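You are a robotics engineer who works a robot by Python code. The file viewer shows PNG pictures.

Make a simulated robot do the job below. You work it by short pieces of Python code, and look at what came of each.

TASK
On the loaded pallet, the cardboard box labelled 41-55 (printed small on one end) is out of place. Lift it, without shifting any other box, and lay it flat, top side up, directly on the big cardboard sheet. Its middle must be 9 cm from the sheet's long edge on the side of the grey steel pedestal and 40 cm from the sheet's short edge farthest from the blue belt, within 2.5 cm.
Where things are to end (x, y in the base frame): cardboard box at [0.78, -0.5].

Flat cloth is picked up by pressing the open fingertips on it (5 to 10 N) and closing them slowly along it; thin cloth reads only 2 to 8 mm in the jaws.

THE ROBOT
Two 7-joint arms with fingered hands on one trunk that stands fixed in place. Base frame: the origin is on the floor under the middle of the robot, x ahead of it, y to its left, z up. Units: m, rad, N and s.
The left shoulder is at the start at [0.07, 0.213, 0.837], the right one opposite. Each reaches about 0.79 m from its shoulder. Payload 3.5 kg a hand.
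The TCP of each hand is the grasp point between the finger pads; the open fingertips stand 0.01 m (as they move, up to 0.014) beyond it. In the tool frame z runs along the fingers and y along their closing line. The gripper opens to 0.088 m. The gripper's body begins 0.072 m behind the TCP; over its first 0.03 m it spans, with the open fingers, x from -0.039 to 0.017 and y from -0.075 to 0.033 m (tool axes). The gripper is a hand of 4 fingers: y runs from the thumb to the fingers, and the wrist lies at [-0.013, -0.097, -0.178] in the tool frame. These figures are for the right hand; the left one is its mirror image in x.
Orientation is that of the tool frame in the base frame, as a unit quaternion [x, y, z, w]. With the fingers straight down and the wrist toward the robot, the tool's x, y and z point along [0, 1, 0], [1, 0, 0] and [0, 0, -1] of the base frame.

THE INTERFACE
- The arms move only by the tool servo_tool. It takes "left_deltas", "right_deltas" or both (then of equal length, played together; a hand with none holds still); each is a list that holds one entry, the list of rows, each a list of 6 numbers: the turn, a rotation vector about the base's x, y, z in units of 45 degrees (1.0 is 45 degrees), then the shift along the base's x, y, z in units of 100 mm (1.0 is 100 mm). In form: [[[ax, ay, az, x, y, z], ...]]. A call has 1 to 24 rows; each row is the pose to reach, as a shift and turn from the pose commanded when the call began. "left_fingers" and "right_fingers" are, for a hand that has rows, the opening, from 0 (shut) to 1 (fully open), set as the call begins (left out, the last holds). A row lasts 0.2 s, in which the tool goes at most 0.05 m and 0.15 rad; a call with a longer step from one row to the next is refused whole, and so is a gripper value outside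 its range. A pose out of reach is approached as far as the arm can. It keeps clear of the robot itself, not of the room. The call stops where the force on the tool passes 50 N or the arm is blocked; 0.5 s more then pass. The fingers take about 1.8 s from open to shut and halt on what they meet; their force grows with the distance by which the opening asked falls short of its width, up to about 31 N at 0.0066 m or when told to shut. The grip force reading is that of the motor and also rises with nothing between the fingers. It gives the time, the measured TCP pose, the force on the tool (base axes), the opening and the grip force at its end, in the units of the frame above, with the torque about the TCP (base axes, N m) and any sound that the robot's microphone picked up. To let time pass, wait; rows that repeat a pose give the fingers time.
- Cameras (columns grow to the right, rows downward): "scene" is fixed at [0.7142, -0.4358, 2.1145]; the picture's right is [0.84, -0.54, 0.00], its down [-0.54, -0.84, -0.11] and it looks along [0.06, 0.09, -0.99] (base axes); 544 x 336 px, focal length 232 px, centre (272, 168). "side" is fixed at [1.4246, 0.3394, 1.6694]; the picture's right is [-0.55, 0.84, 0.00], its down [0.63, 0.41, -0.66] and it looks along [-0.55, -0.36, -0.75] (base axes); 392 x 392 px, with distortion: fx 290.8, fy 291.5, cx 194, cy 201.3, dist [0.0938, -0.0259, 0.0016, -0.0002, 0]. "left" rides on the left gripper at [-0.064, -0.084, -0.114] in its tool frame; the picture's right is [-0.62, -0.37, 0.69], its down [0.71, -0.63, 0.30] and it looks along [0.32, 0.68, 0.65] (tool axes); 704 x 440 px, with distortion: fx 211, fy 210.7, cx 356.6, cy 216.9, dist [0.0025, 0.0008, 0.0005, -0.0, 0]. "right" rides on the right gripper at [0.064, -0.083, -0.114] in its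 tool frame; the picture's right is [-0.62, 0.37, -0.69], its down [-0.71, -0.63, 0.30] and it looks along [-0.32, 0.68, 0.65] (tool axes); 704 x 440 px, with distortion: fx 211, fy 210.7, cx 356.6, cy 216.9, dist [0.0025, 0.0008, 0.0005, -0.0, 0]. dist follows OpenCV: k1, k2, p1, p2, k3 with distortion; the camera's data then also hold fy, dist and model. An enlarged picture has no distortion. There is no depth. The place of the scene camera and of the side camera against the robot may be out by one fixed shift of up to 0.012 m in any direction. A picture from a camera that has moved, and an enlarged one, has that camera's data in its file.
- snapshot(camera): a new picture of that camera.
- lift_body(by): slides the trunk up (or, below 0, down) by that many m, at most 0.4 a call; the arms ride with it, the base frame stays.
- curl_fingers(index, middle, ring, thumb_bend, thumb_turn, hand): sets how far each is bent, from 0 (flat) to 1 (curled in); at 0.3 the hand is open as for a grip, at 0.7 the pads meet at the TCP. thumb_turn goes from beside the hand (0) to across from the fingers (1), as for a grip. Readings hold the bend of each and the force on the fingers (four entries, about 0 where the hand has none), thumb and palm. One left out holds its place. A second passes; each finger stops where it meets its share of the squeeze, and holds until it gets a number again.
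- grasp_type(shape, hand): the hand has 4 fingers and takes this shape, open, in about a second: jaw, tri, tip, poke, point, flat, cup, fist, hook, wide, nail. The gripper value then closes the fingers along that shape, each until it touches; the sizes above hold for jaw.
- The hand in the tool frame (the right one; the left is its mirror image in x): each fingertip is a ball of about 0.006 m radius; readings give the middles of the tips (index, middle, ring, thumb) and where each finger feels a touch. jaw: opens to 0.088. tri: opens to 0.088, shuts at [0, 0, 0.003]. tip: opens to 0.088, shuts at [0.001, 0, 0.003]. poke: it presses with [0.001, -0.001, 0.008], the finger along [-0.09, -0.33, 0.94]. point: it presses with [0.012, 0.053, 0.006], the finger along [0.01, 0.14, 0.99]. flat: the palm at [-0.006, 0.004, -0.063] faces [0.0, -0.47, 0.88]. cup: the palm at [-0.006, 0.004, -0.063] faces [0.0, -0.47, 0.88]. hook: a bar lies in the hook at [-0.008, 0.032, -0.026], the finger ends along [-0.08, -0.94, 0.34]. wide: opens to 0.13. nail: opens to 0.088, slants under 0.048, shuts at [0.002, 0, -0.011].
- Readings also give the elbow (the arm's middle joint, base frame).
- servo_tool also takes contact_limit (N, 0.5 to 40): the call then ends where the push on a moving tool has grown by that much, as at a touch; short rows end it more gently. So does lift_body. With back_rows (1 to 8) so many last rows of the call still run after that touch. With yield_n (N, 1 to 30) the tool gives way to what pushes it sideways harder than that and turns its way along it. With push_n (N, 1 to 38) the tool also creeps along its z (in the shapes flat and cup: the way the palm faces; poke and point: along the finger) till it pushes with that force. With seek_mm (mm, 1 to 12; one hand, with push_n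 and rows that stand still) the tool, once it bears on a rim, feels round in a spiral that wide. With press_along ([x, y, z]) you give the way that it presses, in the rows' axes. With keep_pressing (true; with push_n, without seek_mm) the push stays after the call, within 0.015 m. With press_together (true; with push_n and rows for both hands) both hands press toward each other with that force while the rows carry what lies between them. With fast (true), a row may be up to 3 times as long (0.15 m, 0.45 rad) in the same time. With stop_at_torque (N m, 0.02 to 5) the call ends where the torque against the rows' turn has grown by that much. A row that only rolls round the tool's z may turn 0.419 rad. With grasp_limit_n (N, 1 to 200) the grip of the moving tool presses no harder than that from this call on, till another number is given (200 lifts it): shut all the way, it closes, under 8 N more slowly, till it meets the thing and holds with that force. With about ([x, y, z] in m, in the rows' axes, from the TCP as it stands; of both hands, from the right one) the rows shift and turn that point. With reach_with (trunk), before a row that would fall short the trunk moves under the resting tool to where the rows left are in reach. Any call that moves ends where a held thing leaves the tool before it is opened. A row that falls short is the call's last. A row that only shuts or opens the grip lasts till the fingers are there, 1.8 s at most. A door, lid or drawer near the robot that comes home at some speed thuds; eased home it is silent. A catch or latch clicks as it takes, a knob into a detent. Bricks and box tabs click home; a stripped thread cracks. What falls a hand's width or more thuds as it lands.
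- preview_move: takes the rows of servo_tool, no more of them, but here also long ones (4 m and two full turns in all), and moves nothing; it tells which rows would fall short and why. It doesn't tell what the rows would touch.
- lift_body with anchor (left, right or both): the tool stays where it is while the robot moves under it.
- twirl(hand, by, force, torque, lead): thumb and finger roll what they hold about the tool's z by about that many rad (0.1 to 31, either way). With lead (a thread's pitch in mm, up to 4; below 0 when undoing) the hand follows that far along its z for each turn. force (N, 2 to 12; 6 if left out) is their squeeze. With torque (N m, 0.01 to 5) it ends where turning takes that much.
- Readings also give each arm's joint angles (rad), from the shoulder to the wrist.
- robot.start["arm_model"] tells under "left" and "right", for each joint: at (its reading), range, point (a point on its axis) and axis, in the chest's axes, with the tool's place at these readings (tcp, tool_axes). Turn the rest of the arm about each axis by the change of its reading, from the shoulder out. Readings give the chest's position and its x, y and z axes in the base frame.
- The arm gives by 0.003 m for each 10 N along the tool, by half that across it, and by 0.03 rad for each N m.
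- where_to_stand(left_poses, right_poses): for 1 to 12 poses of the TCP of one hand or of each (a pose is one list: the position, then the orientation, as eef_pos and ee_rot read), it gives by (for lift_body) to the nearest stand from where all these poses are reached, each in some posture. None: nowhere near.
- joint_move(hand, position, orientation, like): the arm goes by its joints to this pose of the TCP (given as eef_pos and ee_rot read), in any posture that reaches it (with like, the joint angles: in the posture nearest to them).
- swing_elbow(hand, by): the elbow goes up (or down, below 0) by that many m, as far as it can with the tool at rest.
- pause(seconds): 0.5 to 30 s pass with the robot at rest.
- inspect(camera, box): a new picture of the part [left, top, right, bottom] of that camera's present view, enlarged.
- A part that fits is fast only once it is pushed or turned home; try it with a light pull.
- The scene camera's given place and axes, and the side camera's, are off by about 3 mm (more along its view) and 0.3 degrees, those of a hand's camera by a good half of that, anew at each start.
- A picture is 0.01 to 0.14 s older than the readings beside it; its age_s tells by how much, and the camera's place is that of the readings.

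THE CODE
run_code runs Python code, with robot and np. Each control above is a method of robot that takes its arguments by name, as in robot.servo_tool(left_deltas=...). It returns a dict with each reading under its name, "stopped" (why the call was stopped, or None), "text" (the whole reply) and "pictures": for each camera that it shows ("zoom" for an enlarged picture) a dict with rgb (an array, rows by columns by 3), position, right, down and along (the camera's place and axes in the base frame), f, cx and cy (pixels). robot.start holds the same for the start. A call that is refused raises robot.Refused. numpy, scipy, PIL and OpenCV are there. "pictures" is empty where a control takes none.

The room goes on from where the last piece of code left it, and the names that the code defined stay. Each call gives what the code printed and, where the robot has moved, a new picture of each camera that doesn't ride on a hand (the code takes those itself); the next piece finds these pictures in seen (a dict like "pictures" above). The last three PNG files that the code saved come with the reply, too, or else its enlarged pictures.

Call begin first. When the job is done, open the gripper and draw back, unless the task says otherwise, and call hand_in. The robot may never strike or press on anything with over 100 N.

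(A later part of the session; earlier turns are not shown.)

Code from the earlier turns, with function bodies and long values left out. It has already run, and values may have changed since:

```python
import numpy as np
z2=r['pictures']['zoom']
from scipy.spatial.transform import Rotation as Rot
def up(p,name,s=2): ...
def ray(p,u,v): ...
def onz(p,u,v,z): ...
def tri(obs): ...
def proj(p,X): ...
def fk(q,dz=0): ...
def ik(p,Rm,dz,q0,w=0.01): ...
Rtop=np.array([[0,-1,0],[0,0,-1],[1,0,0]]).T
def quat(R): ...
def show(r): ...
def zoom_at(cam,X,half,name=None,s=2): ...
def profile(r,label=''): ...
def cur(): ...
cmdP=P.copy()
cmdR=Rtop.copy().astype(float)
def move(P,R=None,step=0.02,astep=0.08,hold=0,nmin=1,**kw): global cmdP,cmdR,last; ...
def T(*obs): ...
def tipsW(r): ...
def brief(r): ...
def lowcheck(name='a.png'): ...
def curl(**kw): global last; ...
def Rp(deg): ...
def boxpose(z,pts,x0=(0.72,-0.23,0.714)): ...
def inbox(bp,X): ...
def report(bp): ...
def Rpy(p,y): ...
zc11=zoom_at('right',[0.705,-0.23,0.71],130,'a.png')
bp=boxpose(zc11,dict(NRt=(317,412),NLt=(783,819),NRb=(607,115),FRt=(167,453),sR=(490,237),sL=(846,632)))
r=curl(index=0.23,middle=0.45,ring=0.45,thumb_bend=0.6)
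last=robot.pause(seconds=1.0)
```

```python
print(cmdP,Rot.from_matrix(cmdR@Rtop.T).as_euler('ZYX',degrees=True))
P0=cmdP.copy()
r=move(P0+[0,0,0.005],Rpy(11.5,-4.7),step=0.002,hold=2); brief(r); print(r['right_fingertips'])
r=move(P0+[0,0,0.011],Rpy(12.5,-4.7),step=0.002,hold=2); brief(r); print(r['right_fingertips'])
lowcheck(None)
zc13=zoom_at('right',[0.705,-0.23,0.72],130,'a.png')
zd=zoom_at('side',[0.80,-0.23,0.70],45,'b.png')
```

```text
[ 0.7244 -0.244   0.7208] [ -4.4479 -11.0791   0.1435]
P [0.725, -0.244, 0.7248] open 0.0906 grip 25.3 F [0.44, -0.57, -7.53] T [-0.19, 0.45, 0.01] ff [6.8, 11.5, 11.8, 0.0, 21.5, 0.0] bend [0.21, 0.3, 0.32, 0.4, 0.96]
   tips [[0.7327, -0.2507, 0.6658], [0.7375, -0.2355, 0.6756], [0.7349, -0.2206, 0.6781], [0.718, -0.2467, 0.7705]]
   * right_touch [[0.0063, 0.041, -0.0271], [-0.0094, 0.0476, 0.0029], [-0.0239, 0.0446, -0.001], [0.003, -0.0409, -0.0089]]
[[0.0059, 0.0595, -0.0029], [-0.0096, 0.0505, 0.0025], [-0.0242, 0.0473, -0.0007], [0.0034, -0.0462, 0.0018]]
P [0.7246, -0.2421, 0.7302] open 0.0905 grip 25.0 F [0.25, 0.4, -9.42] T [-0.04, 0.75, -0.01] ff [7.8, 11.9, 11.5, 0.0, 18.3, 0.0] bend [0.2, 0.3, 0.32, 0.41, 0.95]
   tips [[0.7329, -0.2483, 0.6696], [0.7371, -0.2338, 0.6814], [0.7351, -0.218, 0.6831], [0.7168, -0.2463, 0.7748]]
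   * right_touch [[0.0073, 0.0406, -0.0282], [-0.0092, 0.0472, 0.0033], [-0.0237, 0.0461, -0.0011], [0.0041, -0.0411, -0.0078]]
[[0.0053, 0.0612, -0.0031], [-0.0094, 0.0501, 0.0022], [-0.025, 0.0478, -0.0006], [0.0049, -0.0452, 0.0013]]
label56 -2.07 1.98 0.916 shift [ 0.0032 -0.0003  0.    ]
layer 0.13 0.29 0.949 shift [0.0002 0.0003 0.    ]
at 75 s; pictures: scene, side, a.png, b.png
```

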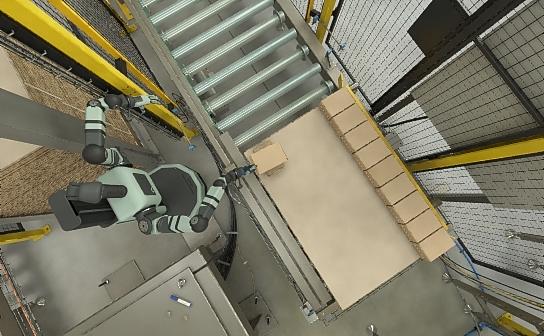

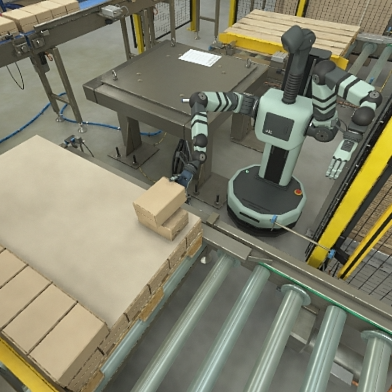

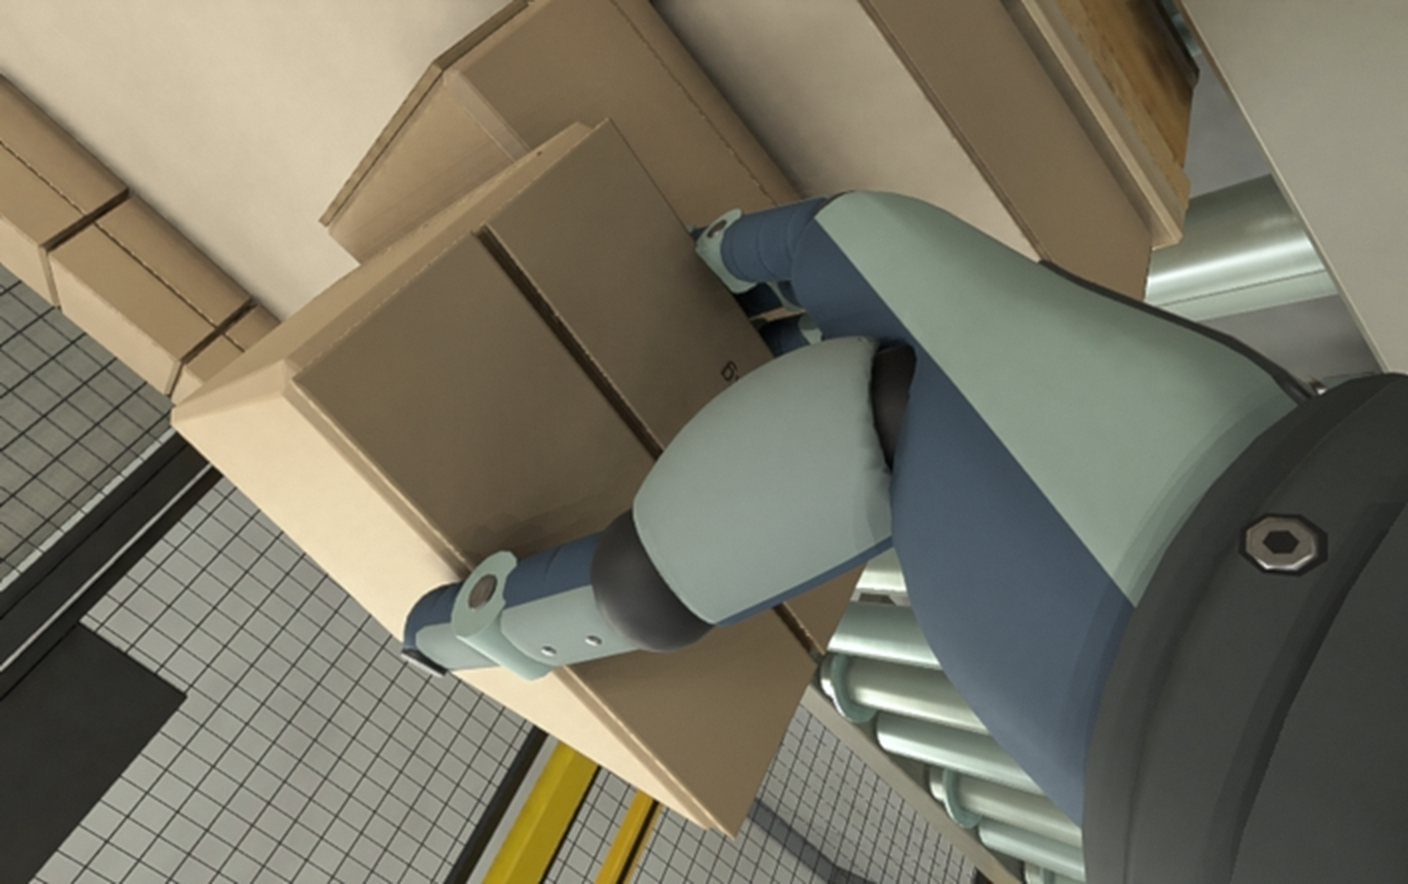

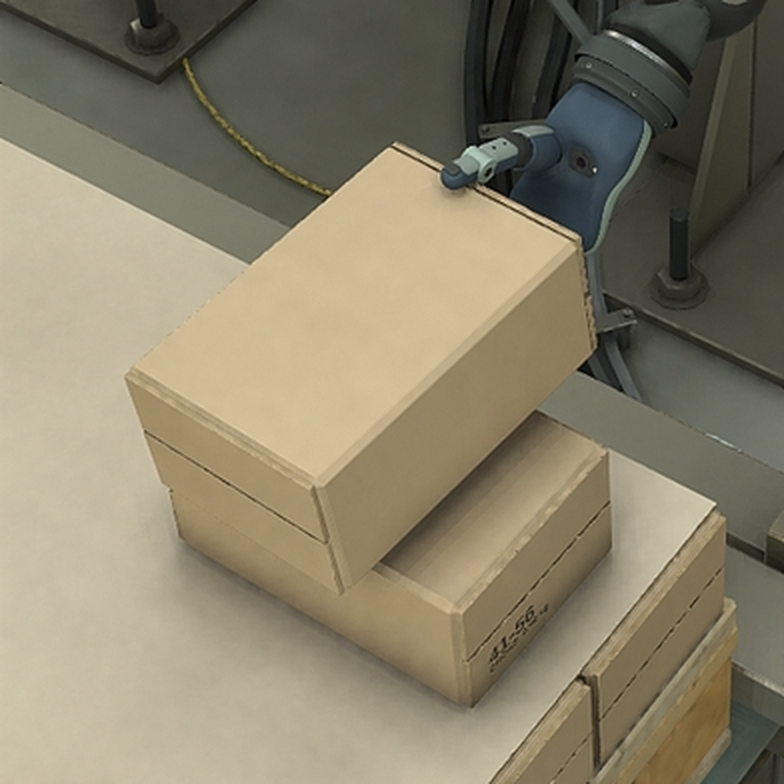

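```python
bp=boxpose(zc13,dict(NRt=(294,380),NLt=(735,837),NRb=(609,118),FRt=(171,420),sR=(481,226),sL=(820,660))); report(bp)
for i in range(2):
    last=robot.pause(seconds=1.5); brief(last); print(last['right_fingertips'])
zc14=zoom_at('right',[0.705,-0.23,0.72],130,'a.png')
```

```text
face centre [ 0.7126 -0.2303  0.7256] rot deg [ 4.1  2.  -5. ] rms 1.8
tips in box [[0.0239, -0.02, -0.0539], [0.0263, -0.0044, -0.043], [0.0229, 0.0112, -0.0426], [0.0038, -0.012, 0.0503]]
NRb [ 0.7057 -0.2893  0.6794]
NLb [ 0.7168 -0.1651  0.6882]
FRb [ 0.8929 -0.3054  0.6723]
FLb [ 0.9039 -0.1812  0.6811] centre [ 0.8062 -0.2384  0.7221]
P [0.7246, -0.2425, 0.7303] open 0.0909 grip 23.7 F [0.0, 0.13, -9.5] T [-0.08, 0.72, -0.01] ff [6.9, 11.9, 11.2, 0.0, 18.2, 0.0] bend [0.2, 0.3, 0.32, 0.41, 0.95]
   tips [[0.7329, -0.2487, 0.6697], [0.7373, -0.233, 0.681], [0.7352, -0.2185, 0.6832], [0.7168, -0.2466, 0.7749]]
   * right_touch [[0.0065, 0.0411, -0.0278], [-0.0096, 0.0484, 0.0033], [-0.0237, 0.0449, -0.0003], [0.0047, -0.0408, -0.007]]
[[0.0053, 0.0612, -0.0031], [-0.0107, 0.0506, 0.0022], [-0.025, 0.0478, -0.0006], [0.0049, -0.0452, 0.0013]]
P [0.7246, -0.2425, 0.7304] open 0.0909 grip 24.6 F [-0.06, 0.14, -9.16] T [-0.06, 0.72, -0.02] ff [6.9, 11.9, 11.3, 0.0, 18.2, 0.0] bend [0.2, 0.3, 0.32, 0.41, 0.95]
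   tips [[0.7329, -0.2487, 0.6698], [0.7373, -0.233, 0.6811], [0.7352, -0.2185, 0.6833], [0.7168, -0.2466, 0.775]]
   * right_touch [[0.0059, 0.0414, -0.028], [-0.0097, 0.0475, 0.0033], [-0.0236, 0.0447, -0.0008], [0.0045, -0.0404, -0.0073]]
[[0.0053, 0.0612, -0.0031], [-0.0107, 0.0506, 0.0022], [-0.025, 0.0478, -0.0006], [0.0049, -0.0452, 0.0013]]
at 78 s; pictures: scene, side, a.png
```

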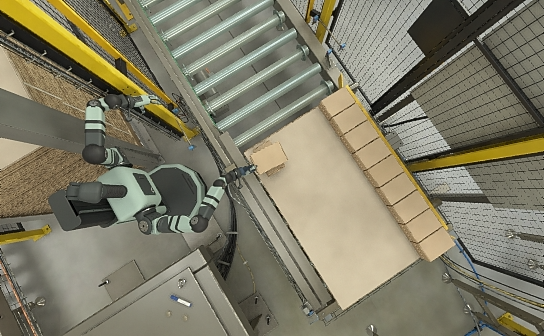

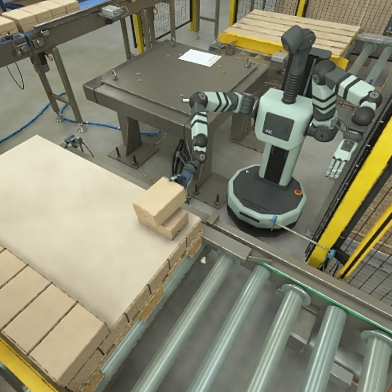

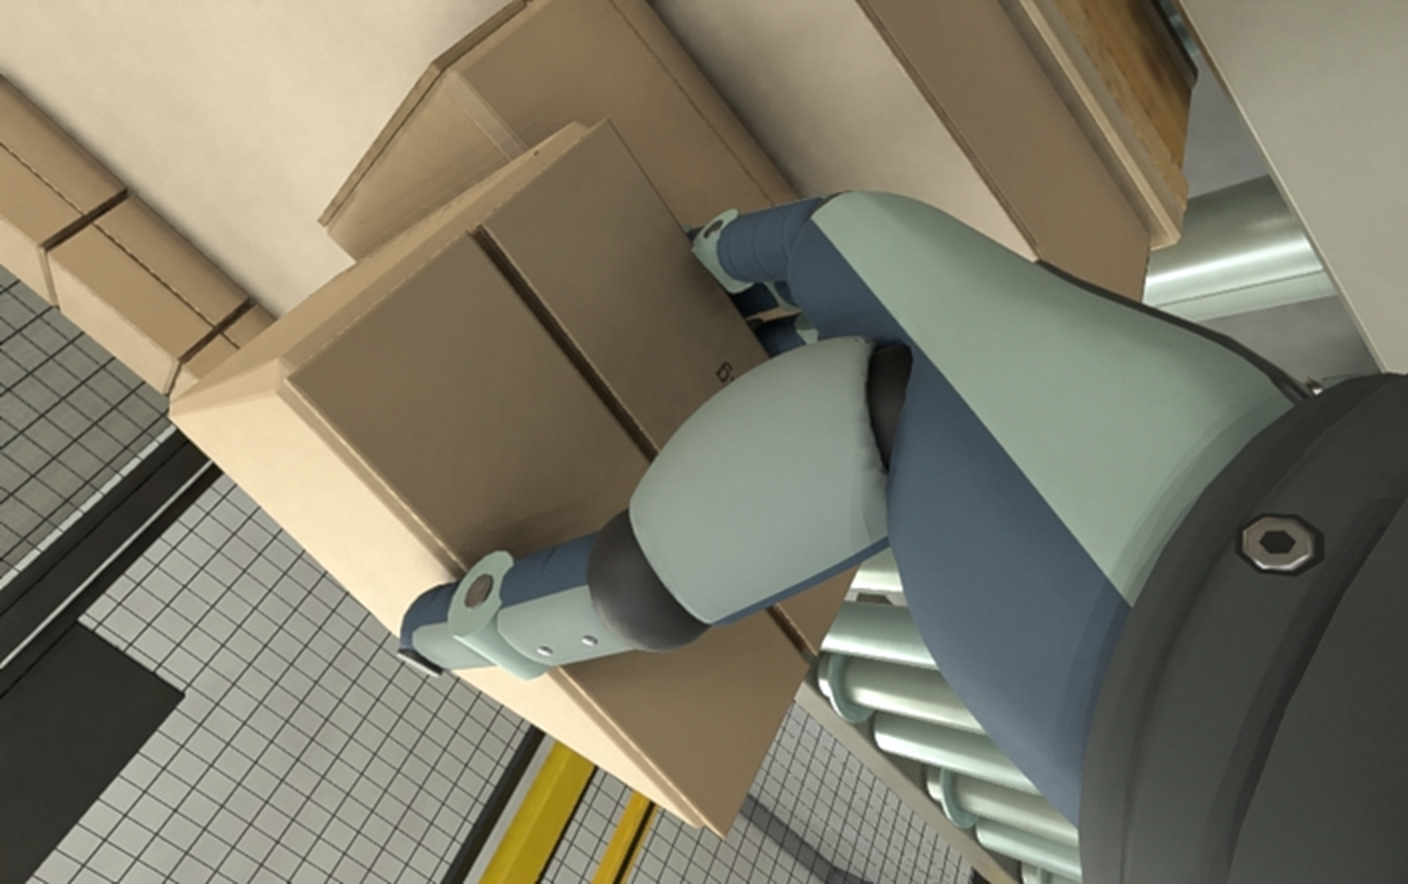

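```python
r=move(cmdP+[0,0,0.007],step=0.0015,hold=3); brief(r); print(r['right_fingertips'])
last=robot.pause(seconds=1.0); brief(last); print(last['right_fingertips'])
zc15=zoom_at('right',[0.705,-0.23,0.727],130,'a.png')
zd=zoom_at('side',[0.72,-0.23,0.73],33,'b.png')
```

```text
P [0.7249, -0.2417, 0.7436] open 0.0842 grip 19.2 F [-0.13, 0.09, -7.67] T [-0.19, 0.51, 0.03] ff [1.6, 11.3, 10.4, 0.1, 14.8, 0.0] bend [0.27, 0.3, 0.33, 0.42, 0.95]
   tips [[0.7357, -0.2469, 0.6907], [0.7388, -0.2322, 0.6946], [0.7366, -0.2177, 0.6967], [0.7161, -0.2449, 0.7877]]
   * right_touch [[0.0057, 0.0391, -0.0268], [-0.01, 0.0487, 0.0026], [-0.0247, 0.0455, 0.0005], [0.0042, -0.041, 0.0012]]
[[0.0042, 0.0541, -0.0006], [-0.0107, 0.0506, 0.0022], [-0.025, 0.0478, -0.0006], [0.004, -0.0449, 0.0012]]
P [0.7248, -0.2418, 0.7433] open 0.0839 grip 18.8 F [-0.31, 0.37, -6.9] T [-0.21, 0.4, 0.05] ff [1.3, 11.4, 10.2, 0.0, 15.0, 0.0] bend [0.28, 0.3, 0.33, 0.43, 0.95]
   tips [[0.7356, -0.247, 0.6904], [0.7387, -0.2323, 0.6943], [0.7365, -0.2178, 0.6964], [0.716, -0.245, 0.7874]]
   * right_touch [[0.0079, 0.0389, -0.0274], [-0.01, 0.0475, 0.0027], [-0.0245, 0.0452, 0.0003], [0.0037, -0.0418, 0.0017]]
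[[0.0042, 0.0541, -0.0006], [-0.0107, 0.0506, 0.0022], [-0.025, 0.0478, -0.0006], [0.004, -0.0449, 0.0012]]
at 81 s; pictures: scene, side, a.png, b.png
```

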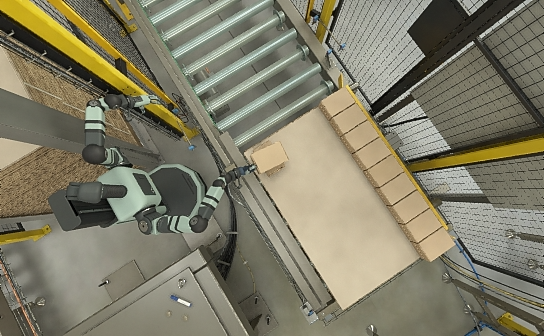

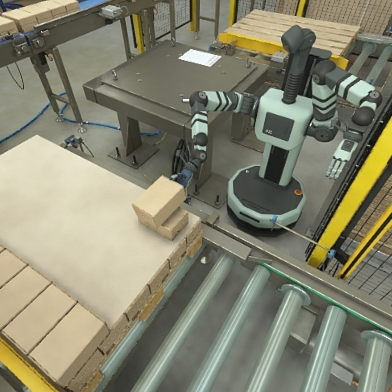

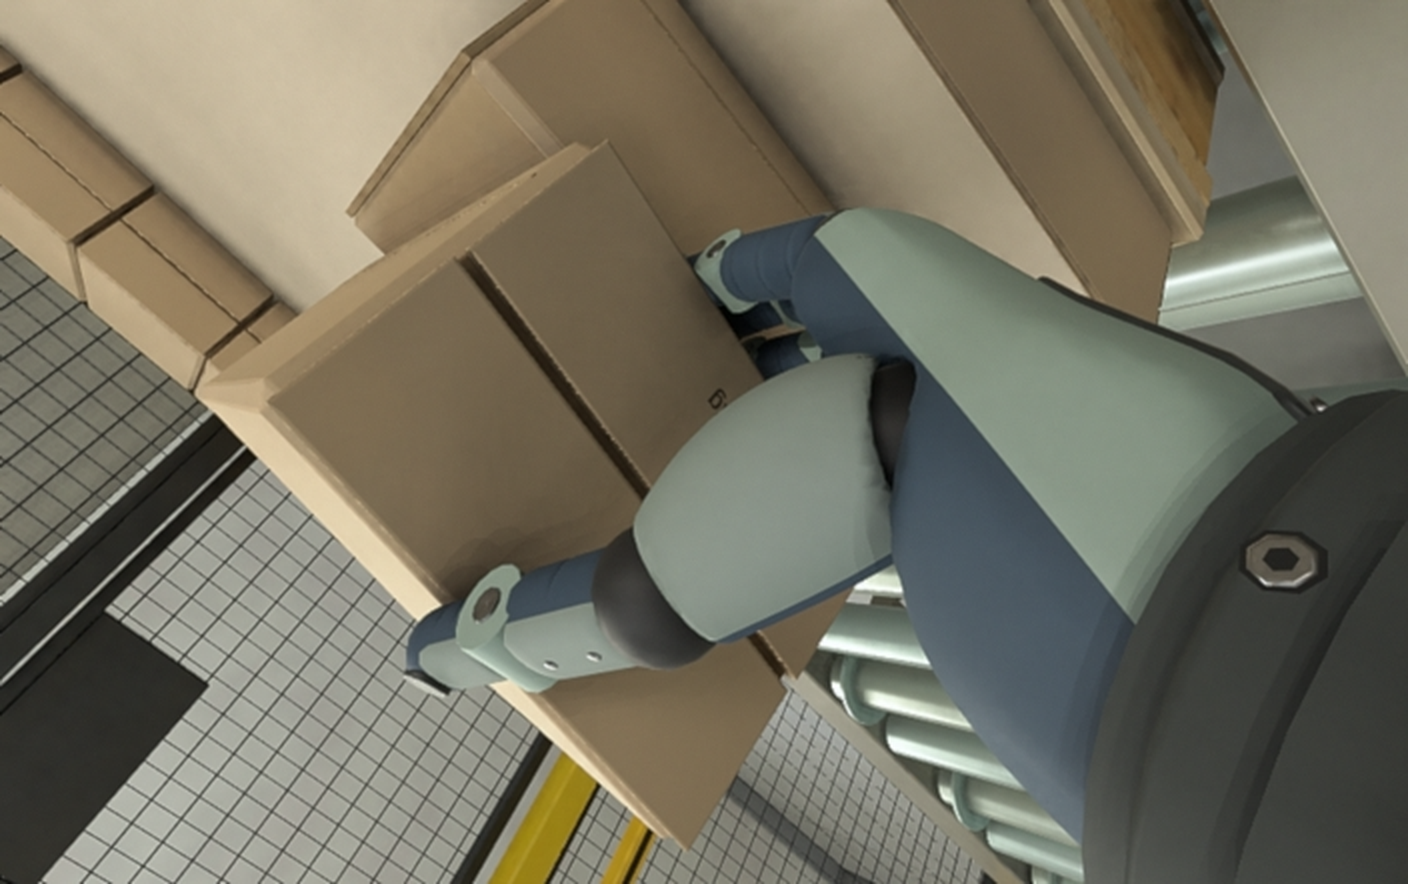

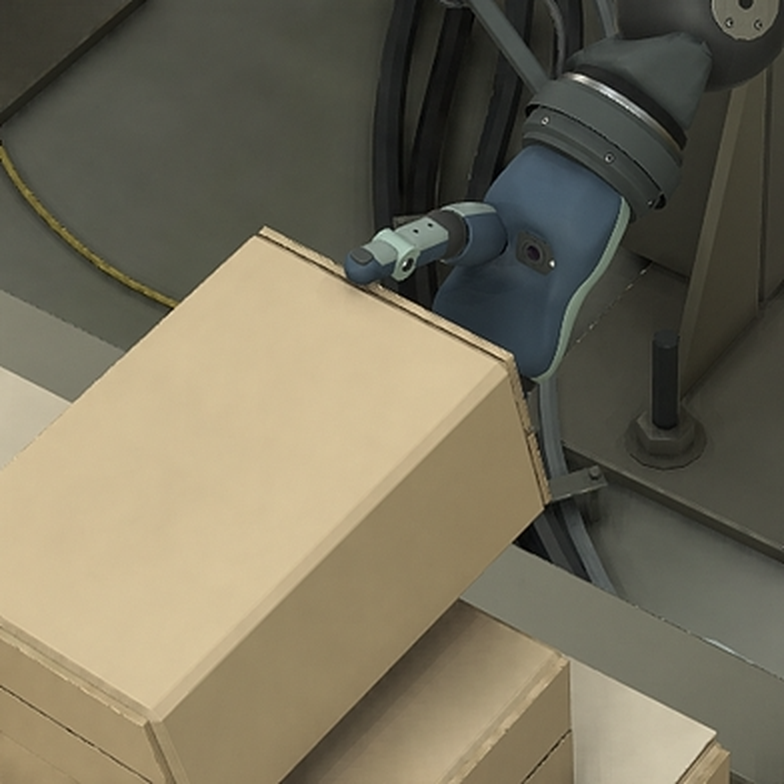

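```python
print(cmdP)
r=move(cmdP+[0.0005,0,-0.012],Rpy(11,-4.7),step=0.002,hold=1); brief(r); print(r['right_fingertips'])
r=move(cmdP+[0,0,-0.007],Rpy(10,-4.7),step=0.002,hold=1); brief(r); print(r['right_fingertips'])
lowcheck(None)
zc16=zoom_at('right',[0.705,-0.23,0.715],130,'a.png')
zd=zoom_at('side',[0.80,-0.23,0.70],45,'b.png')
```

```text
[ 0.7244 -0.244   0.7388]
P [0.7249, -0.2437, 0.731] open 0.0839 grip 20.6 F [-0.9, 0.3, -1.8] T [-0.53, -0.19, -0.19] ff [0.2, 9.5, 10.5, 0.1, 20.7, 0.1] bend [0.28, 0.3, 0.33, 0.42, 0.97]
   tips [[0.7362, -0.2488, 0.6796], [0.7392, -0.2364, 0.683], [0.7357, -0.2221, 0.6842], [0.7174, -0.2436, 0.7766]]
   * right_touch [None, [-0.0087, 0.0472, 0.0042], [-0.0228, 0.0458, -0.0001], [0.0005, -0.0418, 0.0006]]
[[0.0036, 0.0527, 0.0005], [-0.009, 0.0497, 0.0031], [-0.0229, 0.0474, -0.0012], [0.001, -0.0461, 0.0024]]
P [0.7243, -0.2428, 0.7266] open 0.0842 grip 20.1 F [-4.5, 0.6, 0.3] T [-0.51, -0.41, -0.16] ff [0.1, 8.9, 9.4, 0.0, 22.0, 0.0] bend [0.29, 0.31, 0.33, 0.42, 0.97]
   tips [[0.7352, -0.2481, 0.6752], [0.7384, -0.235, 0.679], [0.7346, -0.2214, 0.6798], [0.7165, -0.2414, 0.7736]]
   * right_touch [None, [-0.0084, 0.0462, 0.0033], [-0.023, 0.0444, -0.0006], [-0.0001, -0.0435, -0.0013]]
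[[0.0036, 0.0527, 0.0005], [-0.0096, 0.0492, 0.0033], [-0.0228, 0.0472, -0.0014], [-0.0001, -0.0476, 0.0019]]
label56 -3.01 2.83 0.886 shift [ 0.0046 -0.0005  0.    ]
layer 0.15 0.31 0.945 shift [0.0002 0.0003 0.    ]
at 84 s; pictures: scene, side, a.png, b.png
```

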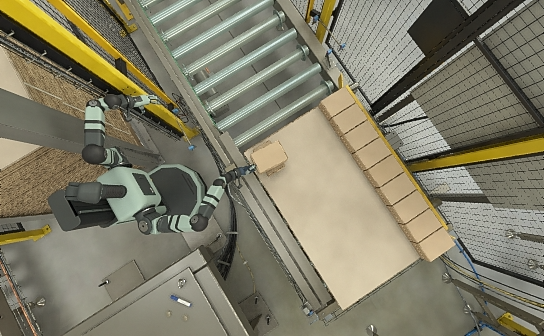

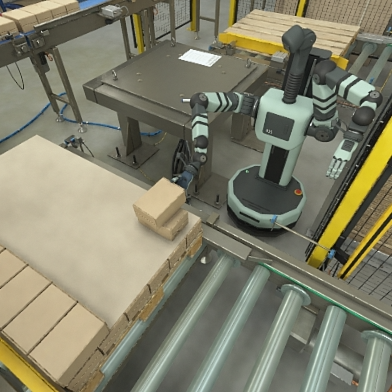

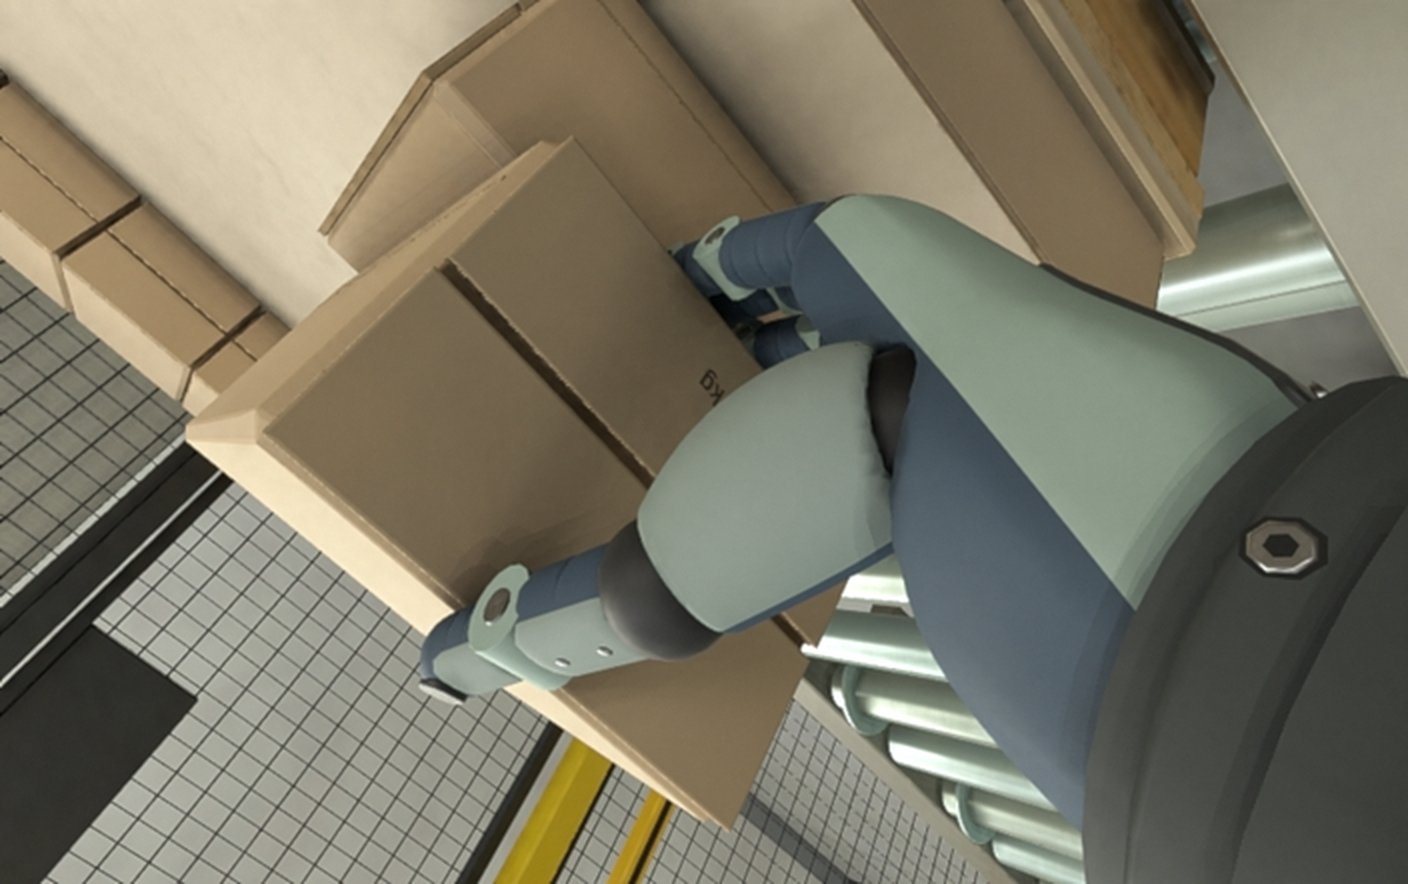

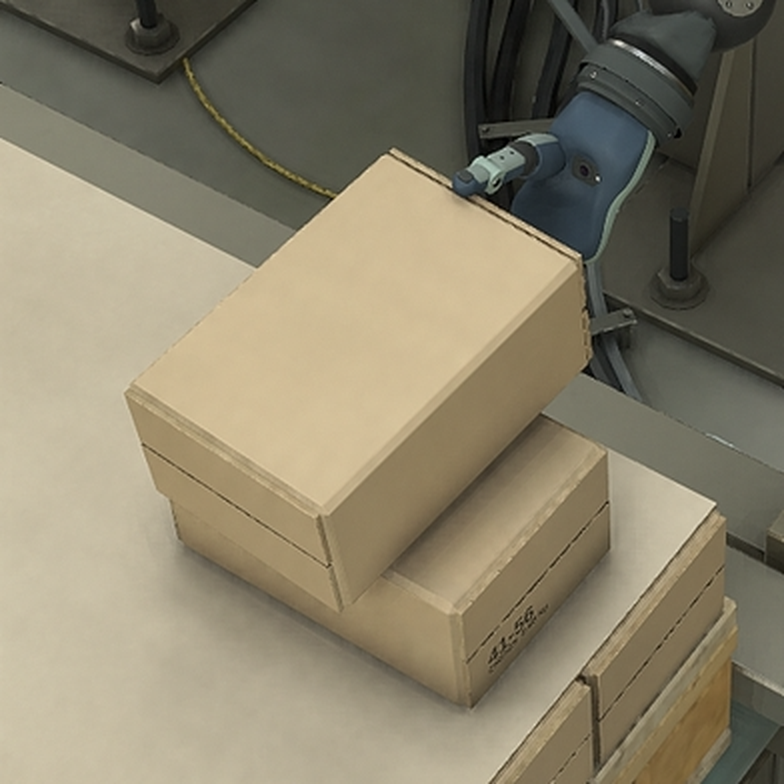

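```python
r=move(cmdP+[-0.002,0,-0.001],step=0.002,hold=1); brief(r)
r=curl(thumb_bend=0.12)
r=curl(index=0.12,middle=0.2,ring=0.2)
lowcheck(None)
zc17=zoom_at('right',[0.705,-0.23,0.715],130,'a.png')
zs2=robot.inspect(camera='scene',box=[230,120,310,200])['pictures']['zoom']
up({'rgb':np.hstack([z2['rgb'][:,120:420],zs2['rgb'][:,120:420]])},'b.png',2)
```

```text
P [0.7212, -0.2412, 0.7234] open 0.0841 grip 18.8 F [-1.2, 0.3, -1.9] T [-0.46, -0.37, -0.13] ff [0.1, 8.5, 9.2, 0.1, 19.6, 0.1] bend [0.29, 0.31, 0.33, 0.42, 0.97]
   tips [[0.732, -0.2463, 0.6719], [0.7352, -0.2333, 0.6758], [0.7314, -0.2197, 0.6767], [0.7136, -0.2397, 0.7692]]
   * right_touch [None, [-0.009, 0.0456, 0.0036], [-0.0231, 0.0442, 0.0001], [0.0006, -0.0426, -0.0008]]
P [0.723, -0.2426, 0.7207] open 0.1056 grip 1.9 F [-0.34, -0.01, -3.59] T [-0.08, -0.02, -0.03] ff [1.8, 1.3, 1.4, 0.1, 0.1, 0.1] bend [0.28, 0.3, 0.31, 0.0, 0.95]
   tips [[0.7321, -0.2471, 0.668], [0.7354, -0.2342, 0.6707], [0.7331, -0.2189, 0.6713], [0.7027, -0.2397, 0.7851]]
   * right_touch [[0.0066, 0.0416, -0.0214], [-0.0092, 0.0462, 0.0042], [-0.0238, 0.0452, 0.0], None]
   tool tips [[0.0038, 0.0535, -0.0001], [-0.0094, 0.0513, 0.0026], [-0.0244, 0.0501, -0.0008], [-0.0013, -0.067, -0.0087]]
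P [0.7226, -0.2426, 0.7184] open 0.1161 grip 0.1 F [0.32, -0.15, -0.75] T [-0.01, 0.01, 0.01] ff [0.1, 0.0, 0.0, 0.0, 0.1, 0.0] bend [0.13, 0.2, 0.2, 0.13, 0.97]
   tips [[0.7258, -0.2511, 0.6488], [0.7344, -0.2335, 0.6557], [0.731, -0.2185, 0.6563], [0.7071, -0.2406, 0.7776]]
   tool tips [[0.0084, 0.0692, -0.0086], [-0.0099, 0.0637, -0.0003], [-0.0246, 0.0623, -0.0047], [-0.0009, -0.061, -0.0048]]
label56 -2.98 2.85 0.873 shift [ 0.0046 -0.0005  0.    ]
layer 0.14 0.37 0.932 shift [0.0003 0.0004 0.    ]
at 87 s; pictures: scene, side, a.png, b.png
```

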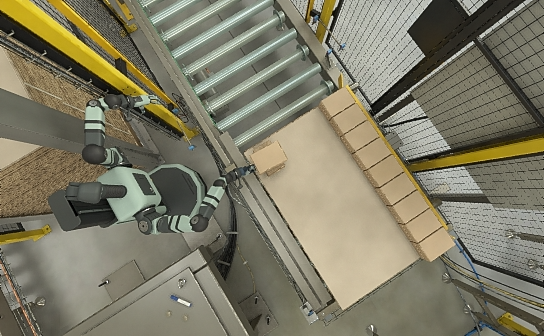

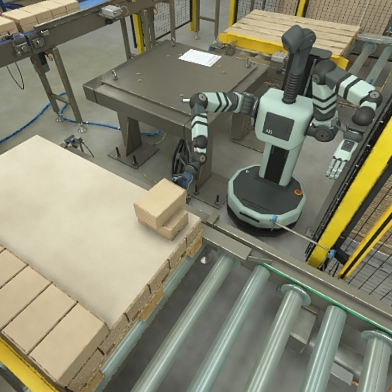

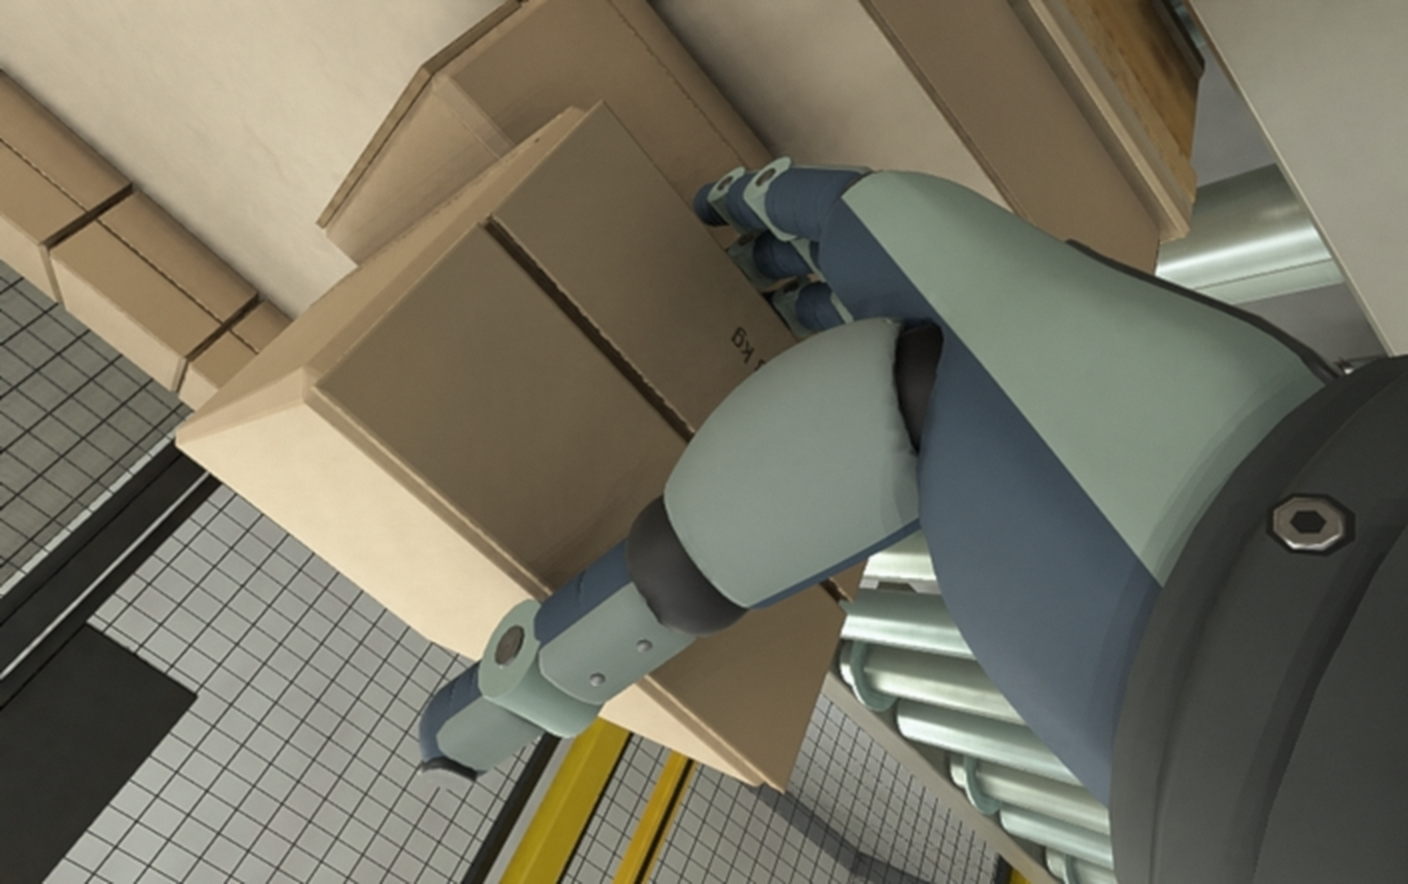

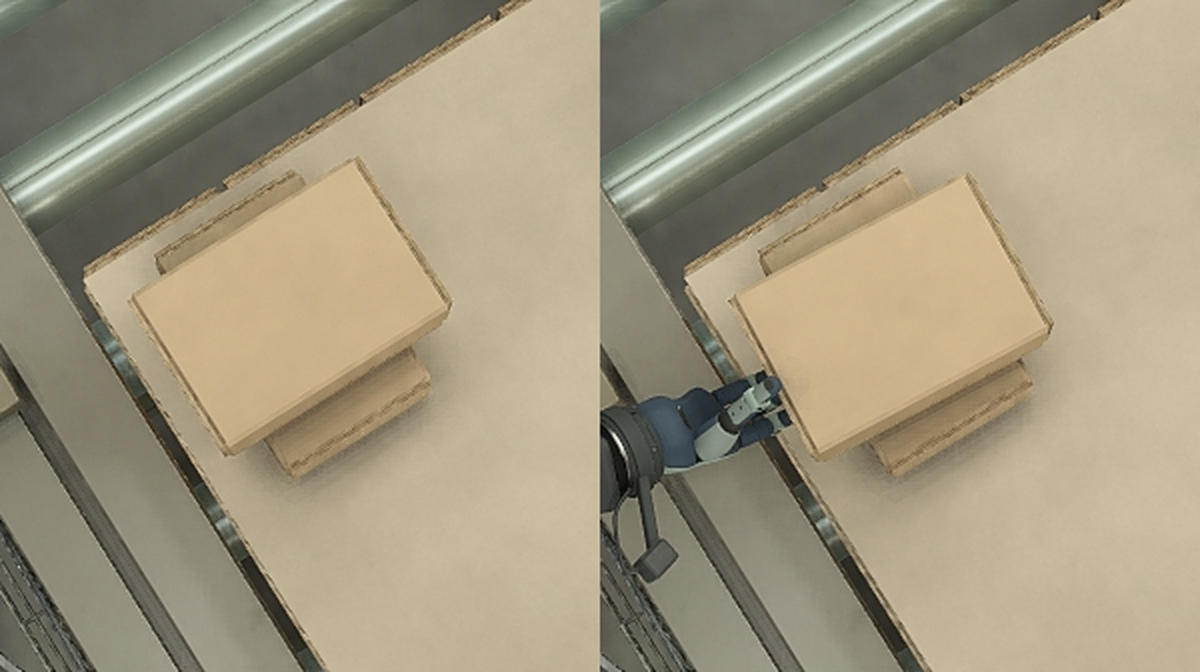

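```python
bp=boxpose(zc17,dict(NRt=(317,386),NLt=(784,793),NRb=(602,100),FRt=(175,437),sR=(487,219),sL=(847,606),FLt=(428,637))); report(bp)
print('lowNR',onz(zc17,424/2,65/2,0.6707),'lowFR',onz(zc17,316/2,223/2,0.6707))
yaw=np.degrees(bp[5])
Pt=bp[:3]+Rot.from_rotvec([0,0,bp[5]]).apply([0.012,-0.022,0]); Pt[2]=0.7215
print(Pt,yaw)
r=move(Pt,Rpy(5,yaw),step=0.003,astep=0.03,hold=2); brief(r)
r=curl(index=0.14,middle=0.245,ring=0.245,thumb_bend=0.30)
print(inbox(bp,tipsW(last)))
zc18=zoom_at('right',[0.705,-0.23,0.715],130,'a.png')
```

```text
face centre [ 0.7122 -0.2299  0.7122] rot deg [-0.1 -0.1 -4.7] rms 1.6
tips in box [[0.0151, -0.02, -0.0635], [0.0223, -0.0017, -0.0566], [0.0176, 0.013, -0.0559], [-0.0041, -0.0112, 0.0654]]
NRb [ 0.7072 -0.2922  0.6703]
NLb [ 0.7174 -0.1677  0.6701]
FRb [ 0.8946 -0.3076  0.6707]
FLb [ 0.9048 -0.183   0.6705] centre [ 0.8059 -0.2376  0.7124]
lowNR [ 0.7465 -0.3271  0.6707] lowFR [ 0.8699 -0.3294  0.6707]
[ 0.7224 -0.2528  0.7215] -4.681464092791005
P [0.7224, -0.2512, 0.7228] open 0.1167 grip 0.1 F [-0.2, -0.48, -0.15] T [-0.03, -0.01, -0.01] ff [0.0, 0.0, 0.0, 0.0, 0.1, 0.1] bend [0.13, 0.2, 0.2, 0.12, 0.97]
   tips [[0.7193, -0.2595, 0.6531], [0.7285, -0.2419, 0.6593], [0.7252, -0.2268, 0.6603], [0.713, -0.2496, 0.7841]]
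P [0.7223, -0.251, 0.7225] open 0.1028 grip 0.0 F [0.07, -0.18, -0.22] T [-0.01, 0.01, 0.04] ff [0.0, 0.0, 0.0, 0.0, 0.1, 0.0] bend [0.14, 0.24, 0.24, 0.34, 0.99]
   tips [[0.7211, -0.259, 0.6556], [0.7299, -0.2435, 0.6645], [0.727, -0.227, 0.6657], [0.7191, -0.2507, 0.7722]]
   tool tips [[0.0079, 0.0666, -0.0067], [-0.0082, 0.0584, 0.0016], [-0.0244, 0.0568, -0.0024], [0.0001, -0.0498, 0.0014]]
[[ 0.0111 -0.0282 -0.0567]
 [ 0.0186 -0.0121 -0.0478]
 [ 0.0144  0.0041 -0.0466]
 [ 0.0087 -0.0203  0.06  ]]
at 90 s; pictures: scene, side, a.png
```

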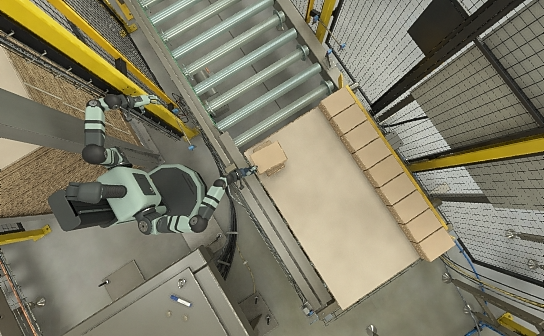

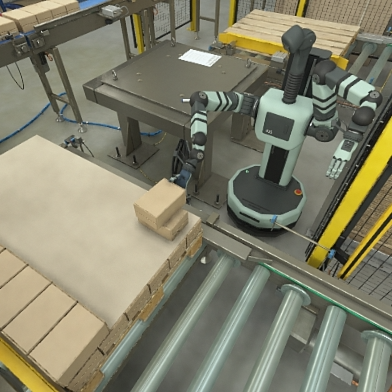

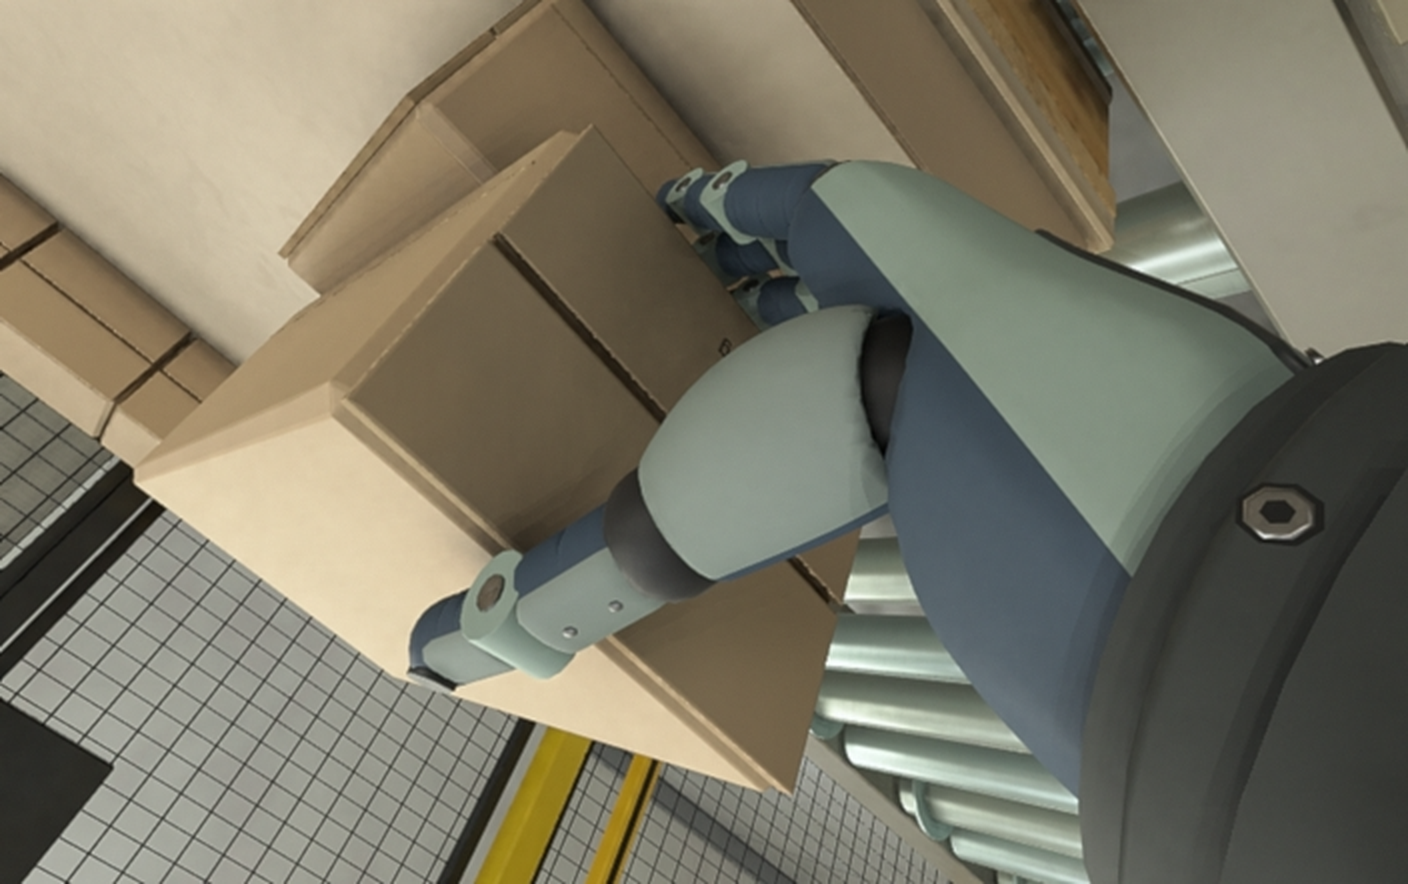

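```python
r=move(cmdP+[0.002,0,0],step=0.002,hold=2); brief(r)
r=curl(middle=0.26,ring=0.26,thumb_bend=0.42)
print(inbox(bp,tipsW(last)))
r=curl(index=0.18,middle=0.28,ring=0.28,thumb_bend=0.48)
print(inbox(bp,tipsW(last)))
zc18=zoom_at('right',[0.705,-0.23,0.715],130,'a.png')
zd=zoom_at('side',[0.72,-0.23,0.72],33,'b.png')
```

```text
P [0.7256, -0.2516, 0.7224] open 0.1027 grip 0.0 F [-0.11, -0.37, -0.24] T [0.03, 0.0, 0.0] ff [0.1, 0.0, 0.0, 0.0, 0.0, 0.0] bend [0.14, 0.24, 0.24, 0.34, 0.99]
   tips [[0.7243, -0.2596, 0.6555], [0.7331, -0.2441, 0.6644], [0.7303, -0.2276, 0.6656], [0.7225, -0.2513, 0.7721]]
P [0.7244, -0.2517, 0.7207] open 0.0953 grip 1.9 F [-0.08, 0.38, 0.17] T [-0.01, 0.0, 0.02] ff [0.0, 0.0, 2.5, 0.1, 1.4, 0.0] bend [0.14, 0.26, 0.26, 0.34, 0.99]
   tips [[0.723, -0.2597, 0.6538], [0.7332, -0.2437, 0.6658], [0.7294, -0.2295, 0.6658], [0.7231, -0.2515, 0.7626]]
   * right_touch [None, None, [-0.0244, 0.0465, -0.021], [-0.0001, -0.0363, 0.001]]
   tool tips [[0.0079, 0.0666, -0.0067], [-0.0089, 0.0554, 0.0032], [-0.0227, 0.0549, -0.0017], [0.0001, -0.0419, 0.0024]]
[[ 0.0131 -0.0288 -0.0585]
 [ 0.0219 -0.012  -0.0465]
 [ 0.0169  0.0018 -0.0464]
 [ 0.0127 -0.0208  0.0504]]
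P [0.7256, -0.2525, 0.723] open 0.0898 grip 5.3 F [-0.74, 0.5, -0.24] T [-0.07, -0.09, -0.03] ff [3.0, 1.3, 2.2, 0.1, 3.6, 0.0] bend [0.16, 0.26, 0.26, 0.37, 0.98]
   tips [[0.7247, -0.2601, 0.6571], [0.7316, -0.2444, 0.6671], [0.7294, -0.2292, 0.6672], [0.7244, -0.2514, 0.7608]]
   * right_touch [[0.0074, 0.0494, -0.0227], [-0.0089, 0.0501, 0.0022], [-0.0252, 0.0488, -0.0212], [-0.0001, -0.0338, 0.0022]]
   tool tips [[0.0073, 0.0656, -0.0063], [-0.0089, 0.0561, 0.0002], [-0.0238, 0.0556, -0.0032], [-0.0008, -0.0378, 0.0022]]
[[ 0.0147 -0.029  -0.0551]
 [ 0.0204 -0.0128 -0.0451]
 [ 0.017   0.0021 -0.045 ]
 [ 0.014  -0.0205  0.0486]]
at 93 s; pictures: scene, side, a.png, b.png
```

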